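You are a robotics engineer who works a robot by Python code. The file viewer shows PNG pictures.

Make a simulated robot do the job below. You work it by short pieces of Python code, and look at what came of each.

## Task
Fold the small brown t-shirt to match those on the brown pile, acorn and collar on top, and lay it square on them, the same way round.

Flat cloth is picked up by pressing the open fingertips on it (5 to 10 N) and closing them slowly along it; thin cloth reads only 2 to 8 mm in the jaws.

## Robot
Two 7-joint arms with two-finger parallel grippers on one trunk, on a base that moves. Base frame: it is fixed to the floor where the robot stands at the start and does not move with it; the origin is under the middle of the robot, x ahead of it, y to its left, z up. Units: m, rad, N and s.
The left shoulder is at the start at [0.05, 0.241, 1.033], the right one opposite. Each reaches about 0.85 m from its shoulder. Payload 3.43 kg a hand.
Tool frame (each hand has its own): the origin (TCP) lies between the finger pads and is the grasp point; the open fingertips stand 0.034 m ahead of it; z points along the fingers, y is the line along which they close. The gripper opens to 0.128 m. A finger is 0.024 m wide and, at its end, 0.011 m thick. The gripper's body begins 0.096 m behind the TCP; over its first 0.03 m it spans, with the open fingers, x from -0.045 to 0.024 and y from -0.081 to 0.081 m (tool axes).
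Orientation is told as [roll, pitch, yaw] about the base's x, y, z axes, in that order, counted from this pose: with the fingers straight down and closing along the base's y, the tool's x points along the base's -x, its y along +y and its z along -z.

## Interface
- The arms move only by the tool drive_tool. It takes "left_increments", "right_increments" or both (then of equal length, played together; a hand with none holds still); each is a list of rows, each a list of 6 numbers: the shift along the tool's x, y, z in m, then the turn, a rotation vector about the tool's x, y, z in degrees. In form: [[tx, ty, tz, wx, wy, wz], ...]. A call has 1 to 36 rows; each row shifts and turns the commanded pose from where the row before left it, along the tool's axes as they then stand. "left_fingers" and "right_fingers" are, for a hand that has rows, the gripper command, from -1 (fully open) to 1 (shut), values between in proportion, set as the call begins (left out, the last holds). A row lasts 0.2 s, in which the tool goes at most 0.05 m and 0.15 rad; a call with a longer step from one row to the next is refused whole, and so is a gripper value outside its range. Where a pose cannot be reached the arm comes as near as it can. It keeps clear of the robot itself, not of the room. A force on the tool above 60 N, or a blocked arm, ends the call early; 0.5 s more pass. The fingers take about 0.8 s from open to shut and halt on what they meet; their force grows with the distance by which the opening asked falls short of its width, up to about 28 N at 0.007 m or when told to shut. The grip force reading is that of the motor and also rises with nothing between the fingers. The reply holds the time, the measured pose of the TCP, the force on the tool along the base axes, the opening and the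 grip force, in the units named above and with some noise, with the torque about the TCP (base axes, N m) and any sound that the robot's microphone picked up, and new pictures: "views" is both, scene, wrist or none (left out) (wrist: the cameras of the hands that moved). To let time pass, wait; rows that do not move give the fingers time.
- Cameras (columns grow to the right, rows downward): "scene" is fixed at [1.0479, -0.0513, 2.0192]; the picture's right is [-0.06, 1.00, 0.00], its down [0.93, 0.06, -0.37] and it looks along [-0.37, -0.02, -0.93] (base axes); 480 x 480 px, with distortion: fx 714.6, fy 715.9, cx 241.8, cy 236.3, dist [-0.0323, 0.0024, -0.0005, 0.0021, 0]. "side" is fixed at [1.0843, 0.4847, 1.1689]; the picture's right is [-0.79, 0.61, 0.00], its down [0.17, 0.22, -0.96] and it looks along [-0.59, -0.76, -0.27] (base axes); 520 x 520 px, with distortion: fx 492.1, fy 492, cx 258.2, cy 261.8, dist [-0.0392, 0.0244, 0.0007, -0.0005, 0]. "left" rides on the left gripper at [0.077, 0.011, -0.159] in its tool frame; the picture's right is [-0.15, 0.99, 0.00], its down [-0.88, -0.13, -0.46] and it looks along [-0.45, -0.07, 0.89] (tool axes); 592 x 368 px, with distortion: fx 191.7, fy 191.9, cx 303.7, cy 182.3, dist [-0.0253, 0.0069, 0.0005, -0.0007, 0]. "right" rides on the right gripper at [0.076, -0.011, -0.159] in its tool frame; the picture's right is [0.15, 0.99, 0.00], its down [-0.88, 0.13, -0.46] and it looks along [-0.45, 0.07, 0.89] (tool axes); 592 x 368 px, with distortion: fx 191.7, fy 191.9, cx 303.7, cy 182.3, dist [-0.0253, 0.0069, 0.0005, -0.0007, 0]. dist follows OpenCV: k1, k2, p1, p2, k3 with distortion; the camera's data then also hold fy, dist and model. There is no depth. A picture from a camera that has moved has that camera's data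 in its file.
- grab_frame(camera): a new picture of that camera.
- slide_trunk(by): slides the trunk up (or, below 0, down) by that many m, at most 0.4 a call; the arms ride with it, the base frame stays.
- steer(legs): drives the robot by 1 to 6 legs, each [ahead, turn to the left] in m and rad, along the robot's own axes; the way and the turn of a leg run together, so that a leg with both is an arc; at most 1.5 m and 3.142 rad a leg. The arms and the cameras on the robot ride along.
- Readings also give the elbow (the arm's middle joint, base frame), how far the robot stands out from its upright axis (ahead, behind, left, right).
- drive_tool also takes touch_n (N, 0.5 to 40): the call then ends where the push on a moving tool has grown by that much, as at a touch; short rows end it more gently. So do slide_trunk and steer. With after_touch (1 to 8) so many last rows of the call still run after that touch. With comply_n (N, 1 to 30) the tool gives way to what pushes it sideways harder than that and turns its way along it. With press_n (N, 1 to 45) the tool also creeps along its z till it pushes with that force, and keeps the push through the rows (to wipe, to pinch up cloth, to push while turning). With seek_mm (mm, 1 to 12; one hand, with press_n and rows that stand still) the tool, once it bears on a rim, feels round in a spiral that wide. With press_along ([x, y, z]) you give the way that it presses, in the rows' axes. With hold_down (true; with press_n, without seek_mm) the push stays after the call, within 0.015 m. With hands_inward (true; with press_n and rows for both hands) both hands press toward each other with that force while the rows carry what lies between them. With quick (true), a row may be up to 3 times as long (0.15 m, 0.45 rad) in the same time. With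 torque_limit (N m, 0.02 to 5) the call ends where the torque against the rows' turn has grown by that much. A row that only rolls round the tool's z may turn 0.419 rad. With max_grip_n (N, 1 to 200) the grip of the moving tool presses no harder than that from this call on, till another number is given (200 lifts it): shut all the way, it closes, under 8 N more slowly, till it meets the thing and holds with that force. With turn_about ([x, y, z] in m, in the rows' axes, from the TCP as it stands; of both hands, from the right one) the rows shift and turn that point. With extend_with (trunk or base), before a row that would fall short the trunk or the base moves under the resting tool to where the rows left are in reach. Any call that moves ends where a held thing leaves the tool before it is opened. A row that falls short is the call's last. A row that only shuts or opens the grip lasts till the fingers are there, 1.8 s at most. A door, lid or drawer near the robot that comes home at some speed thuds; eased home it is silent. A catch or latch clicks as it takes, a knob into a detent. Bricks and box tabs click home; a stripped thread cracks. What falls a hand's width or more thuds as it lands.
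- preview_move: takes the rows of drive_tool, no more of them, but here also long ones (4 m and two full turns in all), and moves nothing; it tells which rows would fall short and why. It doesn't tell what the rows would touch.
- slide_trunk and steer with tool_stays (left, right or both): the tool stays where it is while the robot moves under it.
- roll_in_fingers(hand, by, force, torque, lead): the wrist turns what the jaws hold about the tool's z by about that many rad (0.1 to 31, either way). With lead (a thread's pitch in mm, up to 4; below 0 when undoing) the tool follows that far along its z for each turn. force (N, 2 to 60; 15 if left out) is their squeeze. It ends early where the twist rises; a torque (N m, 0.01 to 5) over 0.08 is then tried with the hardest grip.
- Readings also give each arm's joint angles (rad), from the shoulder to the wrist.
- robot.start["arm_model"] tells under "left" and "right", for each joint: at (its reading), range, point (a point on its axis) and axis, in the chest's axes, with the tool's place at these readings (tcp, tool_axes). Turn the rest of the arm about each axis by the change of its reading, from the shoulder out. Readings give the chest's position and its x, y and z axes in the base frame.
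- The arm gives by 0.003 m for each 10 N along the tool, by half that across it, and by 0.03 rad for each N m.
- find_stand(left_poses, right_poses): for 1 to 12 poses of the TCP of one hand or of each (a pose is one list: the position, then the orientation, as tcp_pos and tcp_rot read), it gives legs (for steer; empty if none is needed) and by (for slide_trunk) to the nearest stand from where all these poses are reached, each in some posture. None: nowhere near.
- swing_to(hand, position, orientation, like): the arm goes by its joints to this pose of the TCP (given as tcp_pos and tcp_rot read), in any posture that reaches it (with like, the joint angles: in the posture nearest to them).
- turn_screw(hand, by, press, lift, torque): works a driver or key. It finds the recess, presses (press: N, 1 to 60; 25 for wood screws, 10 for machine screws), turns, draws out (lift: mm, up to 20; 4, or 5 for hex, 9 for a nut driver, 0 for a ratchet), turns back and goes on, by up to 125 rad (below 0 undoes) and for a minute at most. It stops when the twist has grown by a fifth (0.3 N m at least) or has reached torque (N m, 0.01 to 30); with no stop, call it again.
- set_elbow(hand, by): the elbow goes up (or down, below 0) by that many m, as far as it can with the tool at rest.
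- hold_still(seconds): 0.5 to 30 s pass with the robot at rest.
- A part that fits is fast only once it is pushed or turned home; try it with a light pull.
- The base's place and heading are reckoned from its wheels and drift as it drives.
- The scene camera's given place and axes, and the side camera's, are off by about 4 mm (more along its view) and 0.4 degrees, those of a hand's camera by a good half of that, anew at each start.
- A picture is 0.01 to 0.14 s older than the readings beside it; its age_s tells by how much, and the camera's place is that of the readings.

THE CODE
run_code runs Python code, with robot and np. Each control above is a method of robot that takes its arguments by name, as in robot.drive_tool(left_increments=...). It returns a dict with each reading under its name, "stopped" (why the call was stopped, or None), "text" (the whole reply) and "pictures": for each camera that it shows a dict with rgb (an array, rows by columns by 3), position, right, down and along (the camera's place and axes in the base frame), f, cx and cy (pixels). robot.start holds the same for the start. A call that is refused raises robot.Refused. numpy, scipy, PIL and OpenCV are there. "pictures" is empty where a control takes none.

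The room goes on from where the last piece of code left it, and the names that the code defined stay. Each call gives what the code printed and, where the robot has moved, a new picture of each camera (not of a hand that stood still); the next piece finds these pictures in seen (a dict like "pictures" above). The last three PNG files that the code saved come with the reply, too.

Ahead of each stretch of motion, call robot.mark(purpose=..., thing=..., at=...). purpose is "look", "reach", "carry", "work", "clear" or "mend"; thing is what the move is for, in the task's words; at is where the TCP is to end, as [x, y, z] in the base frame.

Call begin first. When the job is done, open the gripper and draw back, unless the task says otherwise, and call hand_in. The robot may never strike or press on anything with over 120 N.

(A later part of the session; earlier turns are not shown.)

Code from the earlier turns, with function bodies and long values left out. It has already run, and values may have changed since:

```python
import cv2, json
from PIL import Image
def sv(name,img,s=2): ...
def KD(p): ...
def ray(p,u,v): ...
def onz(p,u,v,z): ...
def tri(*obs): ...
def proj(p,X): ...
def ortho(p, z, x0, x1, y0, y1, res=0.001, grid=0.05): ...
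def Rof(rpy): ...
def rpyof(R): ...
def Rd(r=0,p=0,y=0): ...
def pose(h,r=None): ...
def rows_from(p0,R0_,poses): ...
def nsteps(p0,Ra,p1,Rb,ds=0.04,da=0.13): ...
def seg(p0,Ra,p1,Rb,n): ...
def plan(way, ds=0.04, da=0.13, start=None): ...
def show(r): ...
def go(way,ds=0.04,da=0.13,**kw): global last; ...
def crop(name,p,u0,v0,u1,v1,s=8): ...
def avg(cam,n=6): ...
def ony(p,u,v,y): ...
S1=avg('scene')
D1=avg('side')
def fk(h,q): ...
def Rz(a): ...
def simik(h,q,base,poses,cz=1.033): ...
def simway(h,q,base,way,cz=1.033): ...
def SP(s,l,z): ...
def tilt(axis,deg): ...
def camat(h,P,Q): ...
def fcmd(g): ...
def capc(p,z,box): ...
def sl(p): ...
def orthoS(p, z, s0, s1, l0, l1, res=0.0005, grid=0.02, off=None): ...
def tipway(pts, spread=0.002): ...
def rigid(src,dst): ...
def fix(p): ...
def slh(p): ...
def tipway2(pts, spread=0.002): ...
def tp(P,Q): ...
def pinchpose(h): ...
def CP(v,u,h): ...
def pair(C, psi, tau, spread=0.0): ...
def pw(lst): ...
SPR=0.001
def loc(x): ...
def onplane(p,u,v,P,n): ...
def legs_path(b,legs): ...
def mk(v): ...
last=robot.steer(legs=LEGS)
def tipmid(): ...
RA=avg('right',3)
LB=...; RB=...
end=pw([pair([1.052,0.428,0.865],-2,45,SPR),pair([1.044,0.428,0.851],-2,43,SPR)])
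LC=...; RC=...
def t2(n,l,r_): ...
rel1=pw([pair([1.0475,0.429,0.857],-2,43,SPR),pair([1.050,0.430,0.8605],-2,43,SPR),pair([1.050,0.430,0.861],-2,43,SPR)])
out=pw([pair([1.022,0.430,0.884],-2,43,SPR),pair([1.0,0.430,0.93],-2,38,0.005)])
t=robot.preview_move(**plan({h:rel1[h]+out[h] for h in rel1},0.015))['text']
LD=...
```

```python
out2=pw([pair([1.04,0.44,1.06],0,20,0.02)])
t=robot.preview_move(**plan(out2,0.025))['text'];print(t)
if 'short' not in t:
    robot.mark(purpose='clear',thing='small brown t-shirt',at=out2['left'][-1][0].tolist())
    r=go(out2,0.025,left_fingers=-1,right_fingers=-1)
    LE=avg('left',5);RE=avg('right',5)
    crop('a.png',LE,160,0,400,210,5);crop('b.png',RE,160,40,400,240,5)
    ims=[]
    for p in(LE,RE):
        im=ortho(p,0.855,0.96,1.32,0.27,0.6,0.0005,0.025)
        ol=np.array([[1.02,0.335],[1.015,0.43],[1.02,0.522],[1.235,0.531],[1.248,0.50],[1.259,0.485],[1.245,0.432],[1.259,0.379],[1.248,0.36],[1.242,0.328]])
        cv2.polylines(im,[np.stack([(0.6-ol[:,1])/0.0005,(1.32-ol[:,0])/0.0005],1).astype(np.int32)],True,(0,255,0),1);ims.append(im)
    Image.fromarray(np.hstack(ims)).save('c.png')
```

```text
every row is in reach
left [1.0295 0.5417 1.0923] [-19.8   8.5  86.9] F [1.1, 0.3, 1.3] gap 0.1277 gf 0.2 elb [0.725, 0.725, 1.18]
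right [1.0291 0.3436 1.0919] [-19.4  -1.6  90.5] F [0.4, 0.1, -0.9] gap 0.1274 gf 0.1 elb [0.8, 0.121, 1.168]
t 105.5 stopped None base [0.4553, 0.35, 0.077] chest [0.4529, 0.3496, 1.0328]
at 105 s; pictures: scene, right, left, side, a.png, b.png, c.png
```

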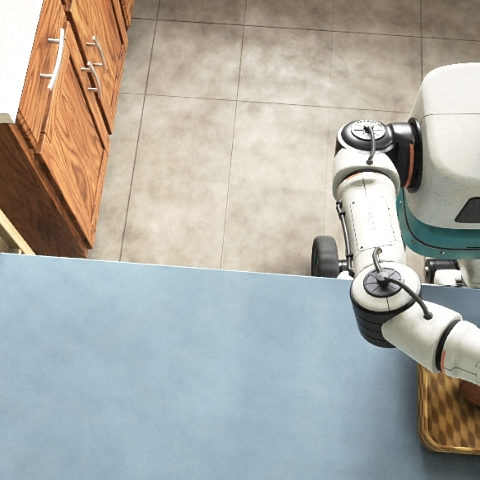

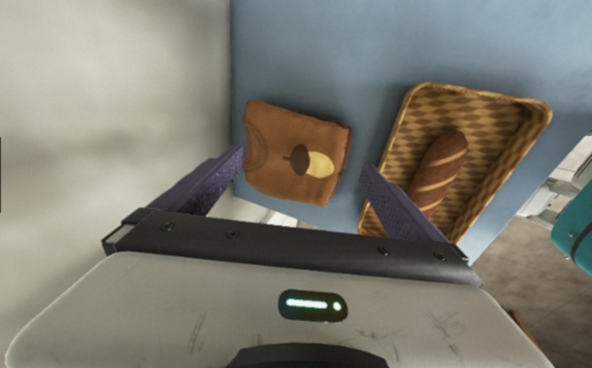

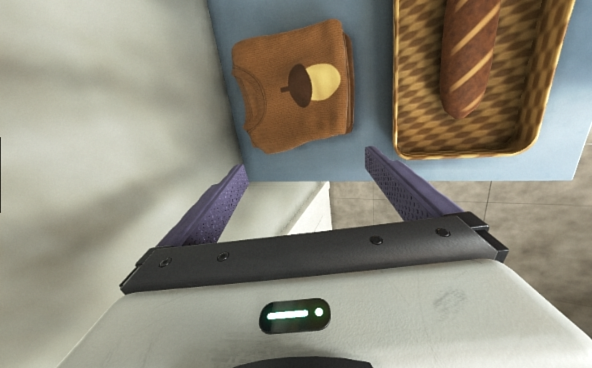

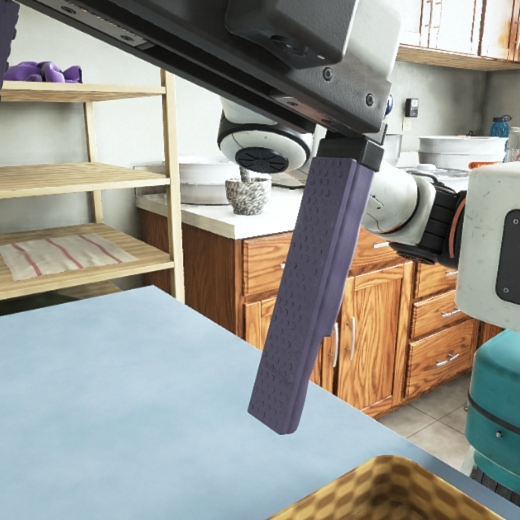

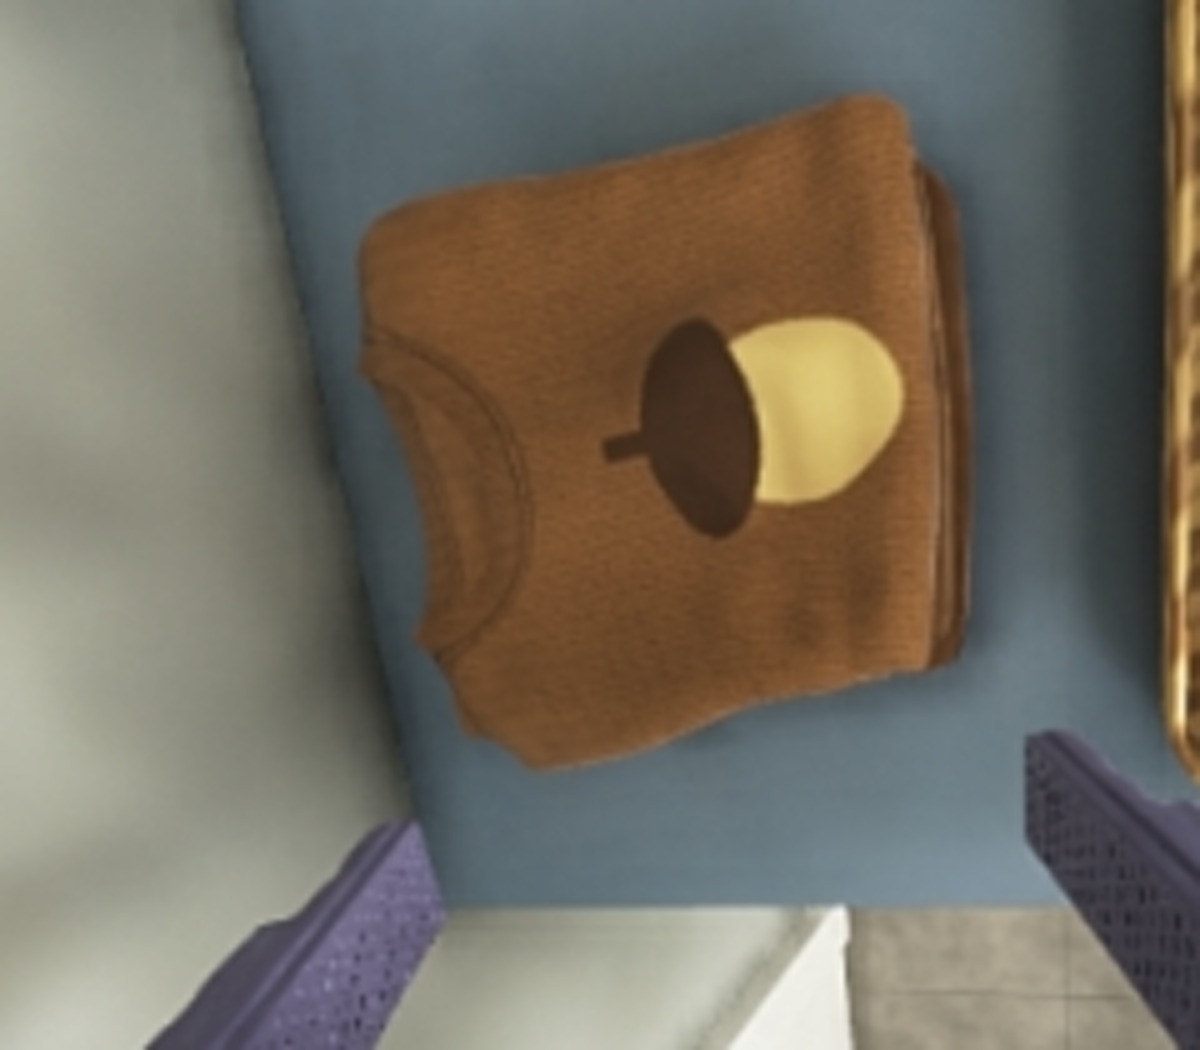

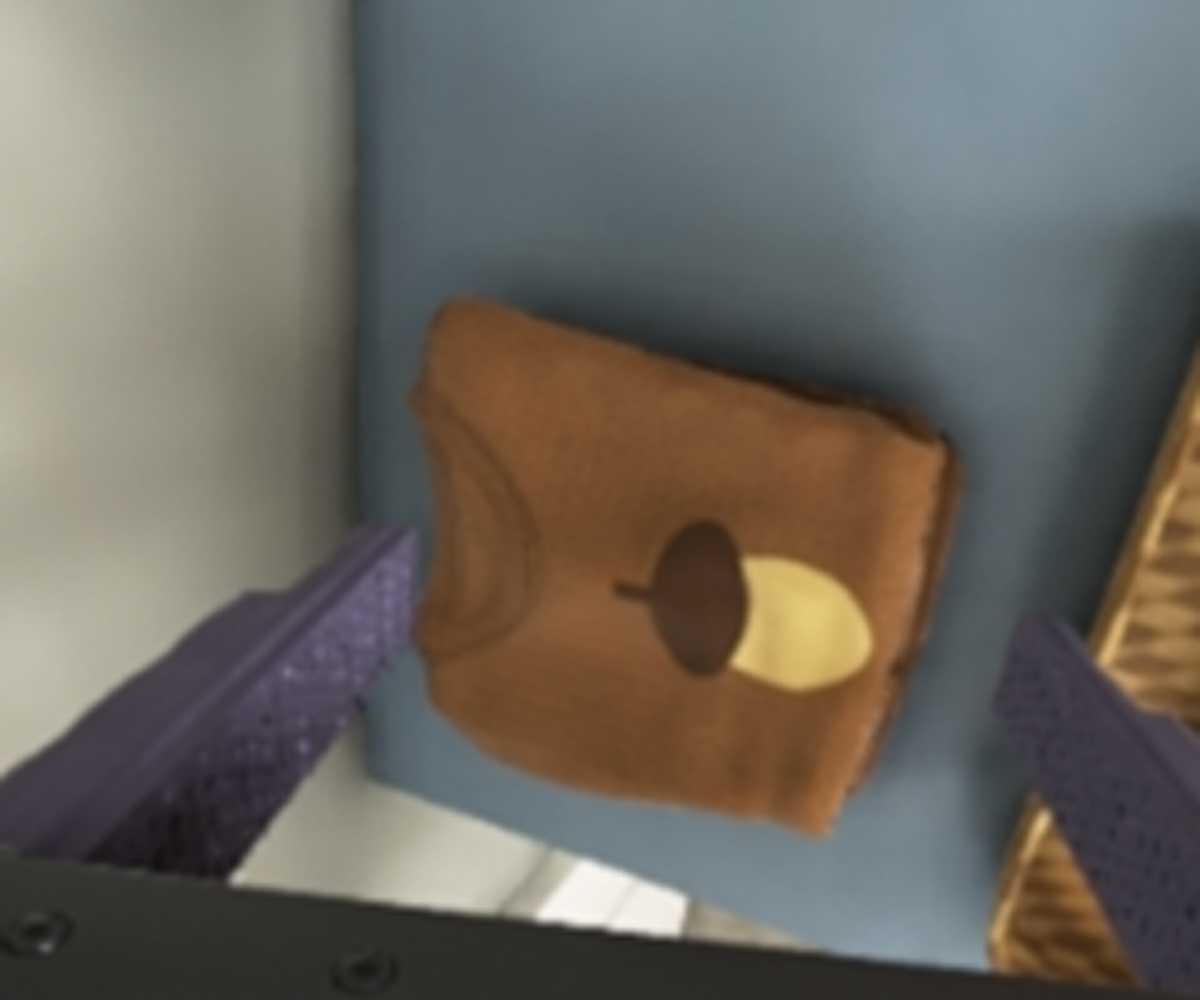

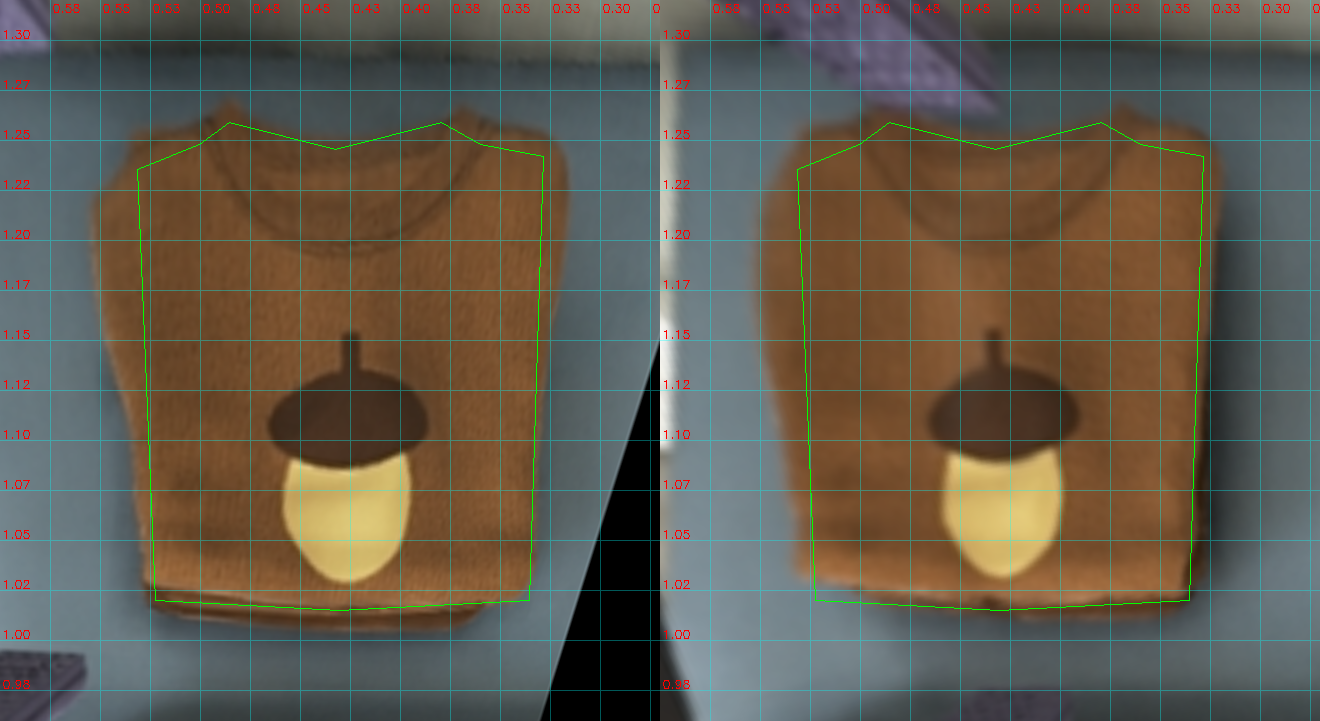

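```python
def edge_y(p,z,x,side):
    im=ortho(p,z,x-0.003,x+0.003,0.25,0.62,0.0005,0).astype(float).mean(0)
    m=(im[:,0]>im[:,2]*1.5)&(im[:,0]>35);i=np.where(m)[0]
    return 0.62-0.0005*(i.min() if side>0 else i.max())
def edge3(x,side,cams):
    best=None
    for z in np.arange(0.825,0.885,0.002):
        ys=[edge_y(p,z,x,side) for p in cams];e=np.ptp(ys)
        if best is None or e<best[0]:best=(round(e,4),round(z,3),round(np.mean(ys),4))
    return best
for x in(1.05,1.09,1.13,1.16,1.19,1.21,1.23):print(x,'left',edge3(x,1,(LE,RE)),'right',edge3(x,-1,(LE,RE)))
for n,l,r_ in[('stem',(604,451),(614,588)),('acorn bottom',(903,398),(872,638)),('collar R',(361,370),(410,397)),('collar L',(416,637),(414,632)),('collar front',(530,505),(540,560))]:
    x,e=tri((LE,160+l[0]/5-.4,l[1]/5-.4),(RE,160+r_[0]/5-.4,40+r_[1]/5-.4));print(n,np.round(x,4),e)
def enh(p,box,s):
    u0,v0,u1,v1=box;im=cv2.resize(p['rgb'][v0:v1,u0:u1],None,fx=s,fy=s,interpolation=cv2.INTER_LANCZOS4).astype(float)
    g=im[...,0];lo,hi=np.percentile(g[im[...,0]>im[...,2]*1.5],[1,99.0]);return np.clip((g-lo)/(hi-lo)*255,0,255).astype(np.uint8)
Image.fromarray(enh(LE,(225,100,345,170),9)).save('a.png');Image.fromarray(enh(LD,(215,110,335,190),9)).save('b.png')
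```

```text
1.05 left (np.float64(0.0005), np.float64(0.857), np.float64(0.5288)) right (np.float64(0.0), np.float64(0.845), np.float64(0.3295))
1.09 left (np.float64(0.0005), np.float64(0.861), np.float64(0.5322)) right (np.float64(0.0), np.float64(0.845), np.float64(0.3285))
1.13 left (np.float64(0.0005), np.float64(0.859), np.float64(0.5412)) right (np.float64(0.0), np.float64(0.851), np.float64(0.3265))
1.16 left (np.float64(0.0005), np.float64(0.855), np.float64(0.5482)) right (np.float64(0.0), np.float64(0.855), np.float64(0.3245))
1.19 left (np.float64(0.0005), np.float64(0.851), np.float64(0.5528)) right (np.float64(0.0005), np.float64(0.859), np.float64(0.3213))
1.21 left (np.float64(0.0), np.float64(0.847), np.float64(0.554)) right (np.float64(0.0005), np.float64(0.861), np.float64(0.3198))
1.23 left (np.float64(0.0), np.float64(0.847), np.float64(0.548)) right (np.float64(0.0), np.float64(0.859), np.float64(0.3195))
stem [1.1477 0.4271 0.8694] [0.0012, 0.0012]
acorn bottom [1.0322 0.4284 0.844 ] [0.0012, 0.0012]
collar R [1.2681 0.3685 0.8521] [0.0005, 0.0005]
collar L [1.2626 0.485  0.8612] [0.0013, 0.0013]
collar front [1.2027 0.4367 0.8391] [0.0002, 0.0002]
at 105 s; pictures: a.png, b.png
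```

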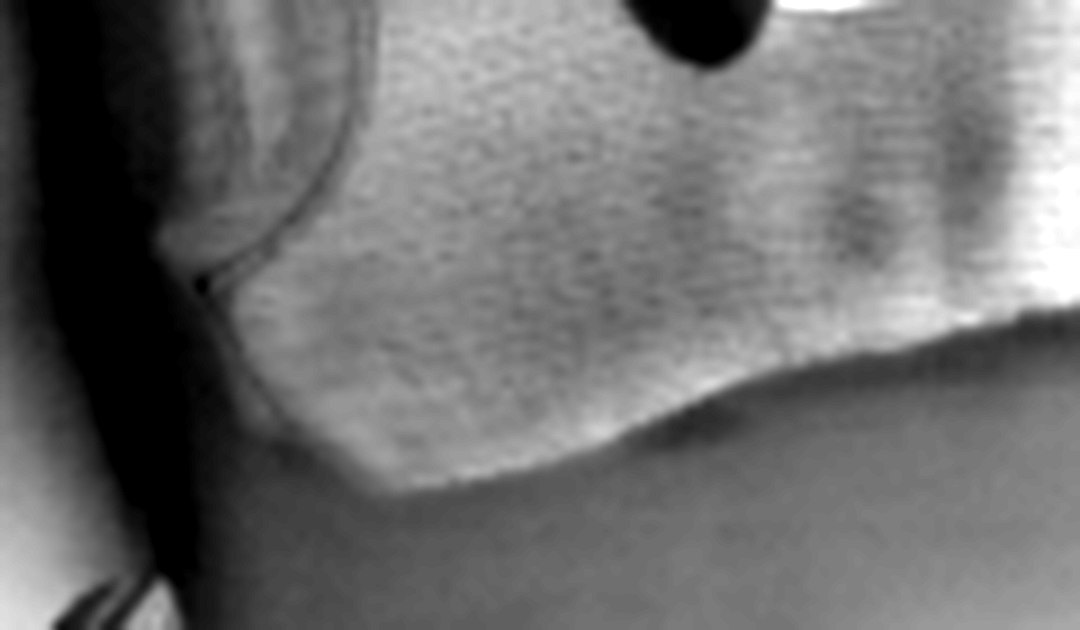

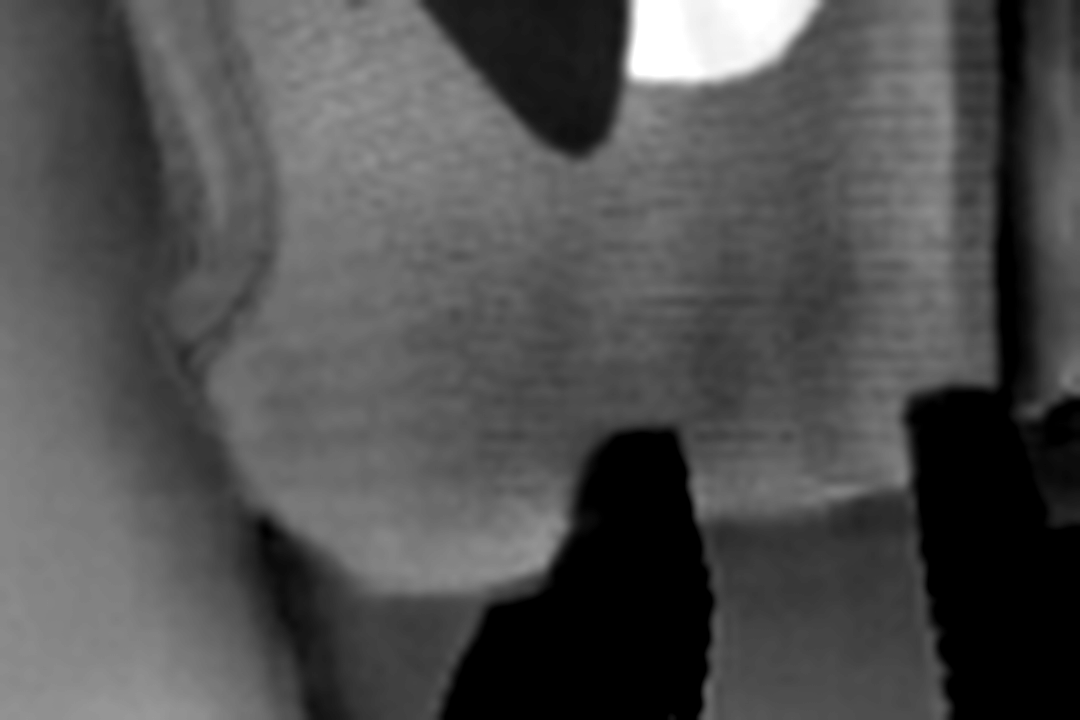

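```python
d=avg('scene',3);c=avg('side',3);LF=avg('left',5)
Image.fromarray(cv2.resize(np.hstack([S1['rgb'][300:480,380:480],d['rgb'][300:480,380:480]]),None,fx=4,fy=4,interpolation=cv2.INTER_CUBIC)).save('a.png')
Image.fromarray(np.hstack([D1['rgb'],c['rgb']])).save('b.png')
print('change in the shirt picture',np.abs(LF['rgb'][15:160,225:360].astype(float)-LE['rgb'][15:160,225:360]).mean())
```

```text
change in the shirt picture 4.909936143039591
at 105 s; pictures: a.png, b.png
```

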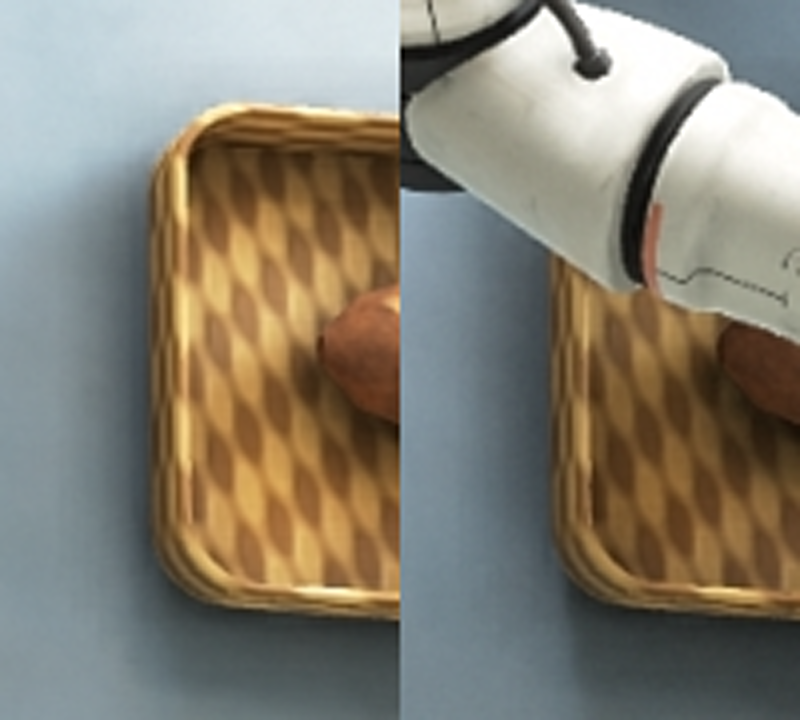

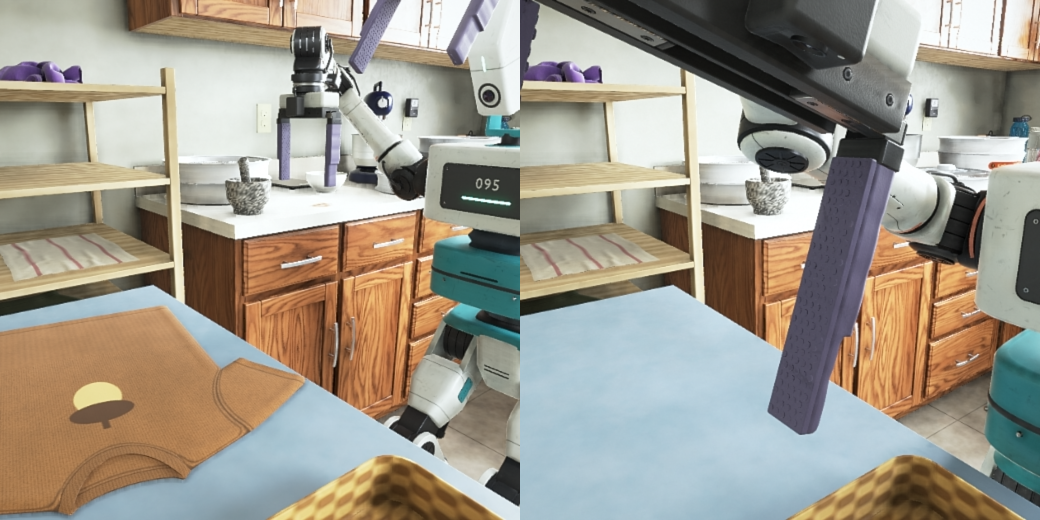

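```python
A=LE['rgb'][15:160,225:360].astype(float);B=LF['rgb'][15:160,225:360].astype(float)
print('gain',B.mean((0,1))/A.mean((0,1)),'rest',np.abs(B*A.mean((0,1))/B.mean((0,1))-A).mean())
Image.fromarray(np.hstack([ortho(p,0.855,0.96,1.32,0.27,0.6,0.0006,0.025) for p in(LE,LF)])).save('a.png')
```

```text
gain [1.05568332 1.05711075 1.05973753] rest 0.6550874878836715
at 105 s; pictures: a.png
```

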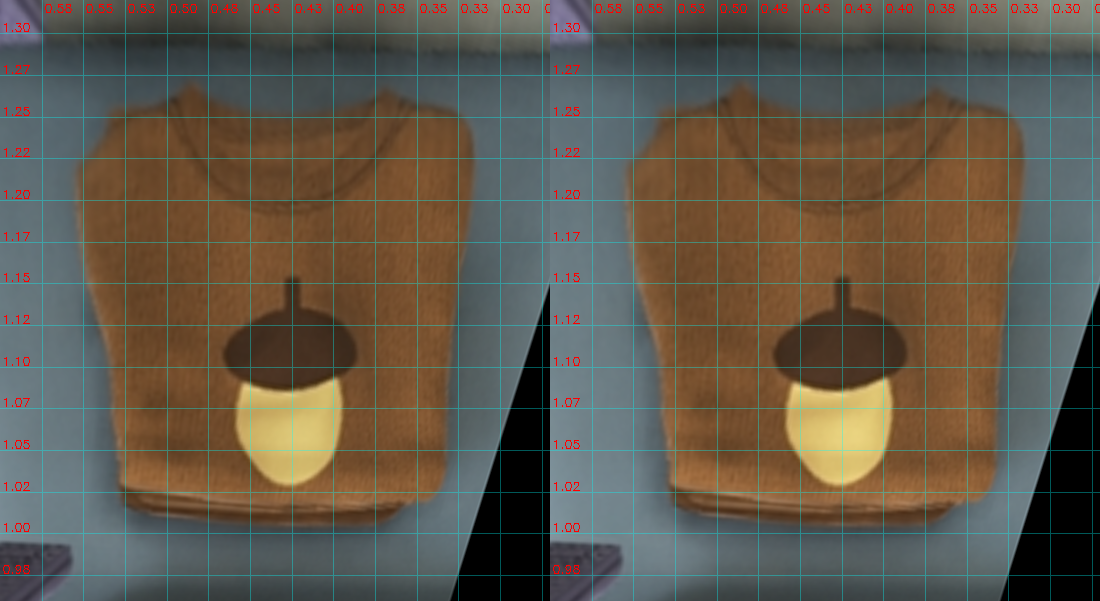

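Request:
hand_in()

```text
Handed in.
```

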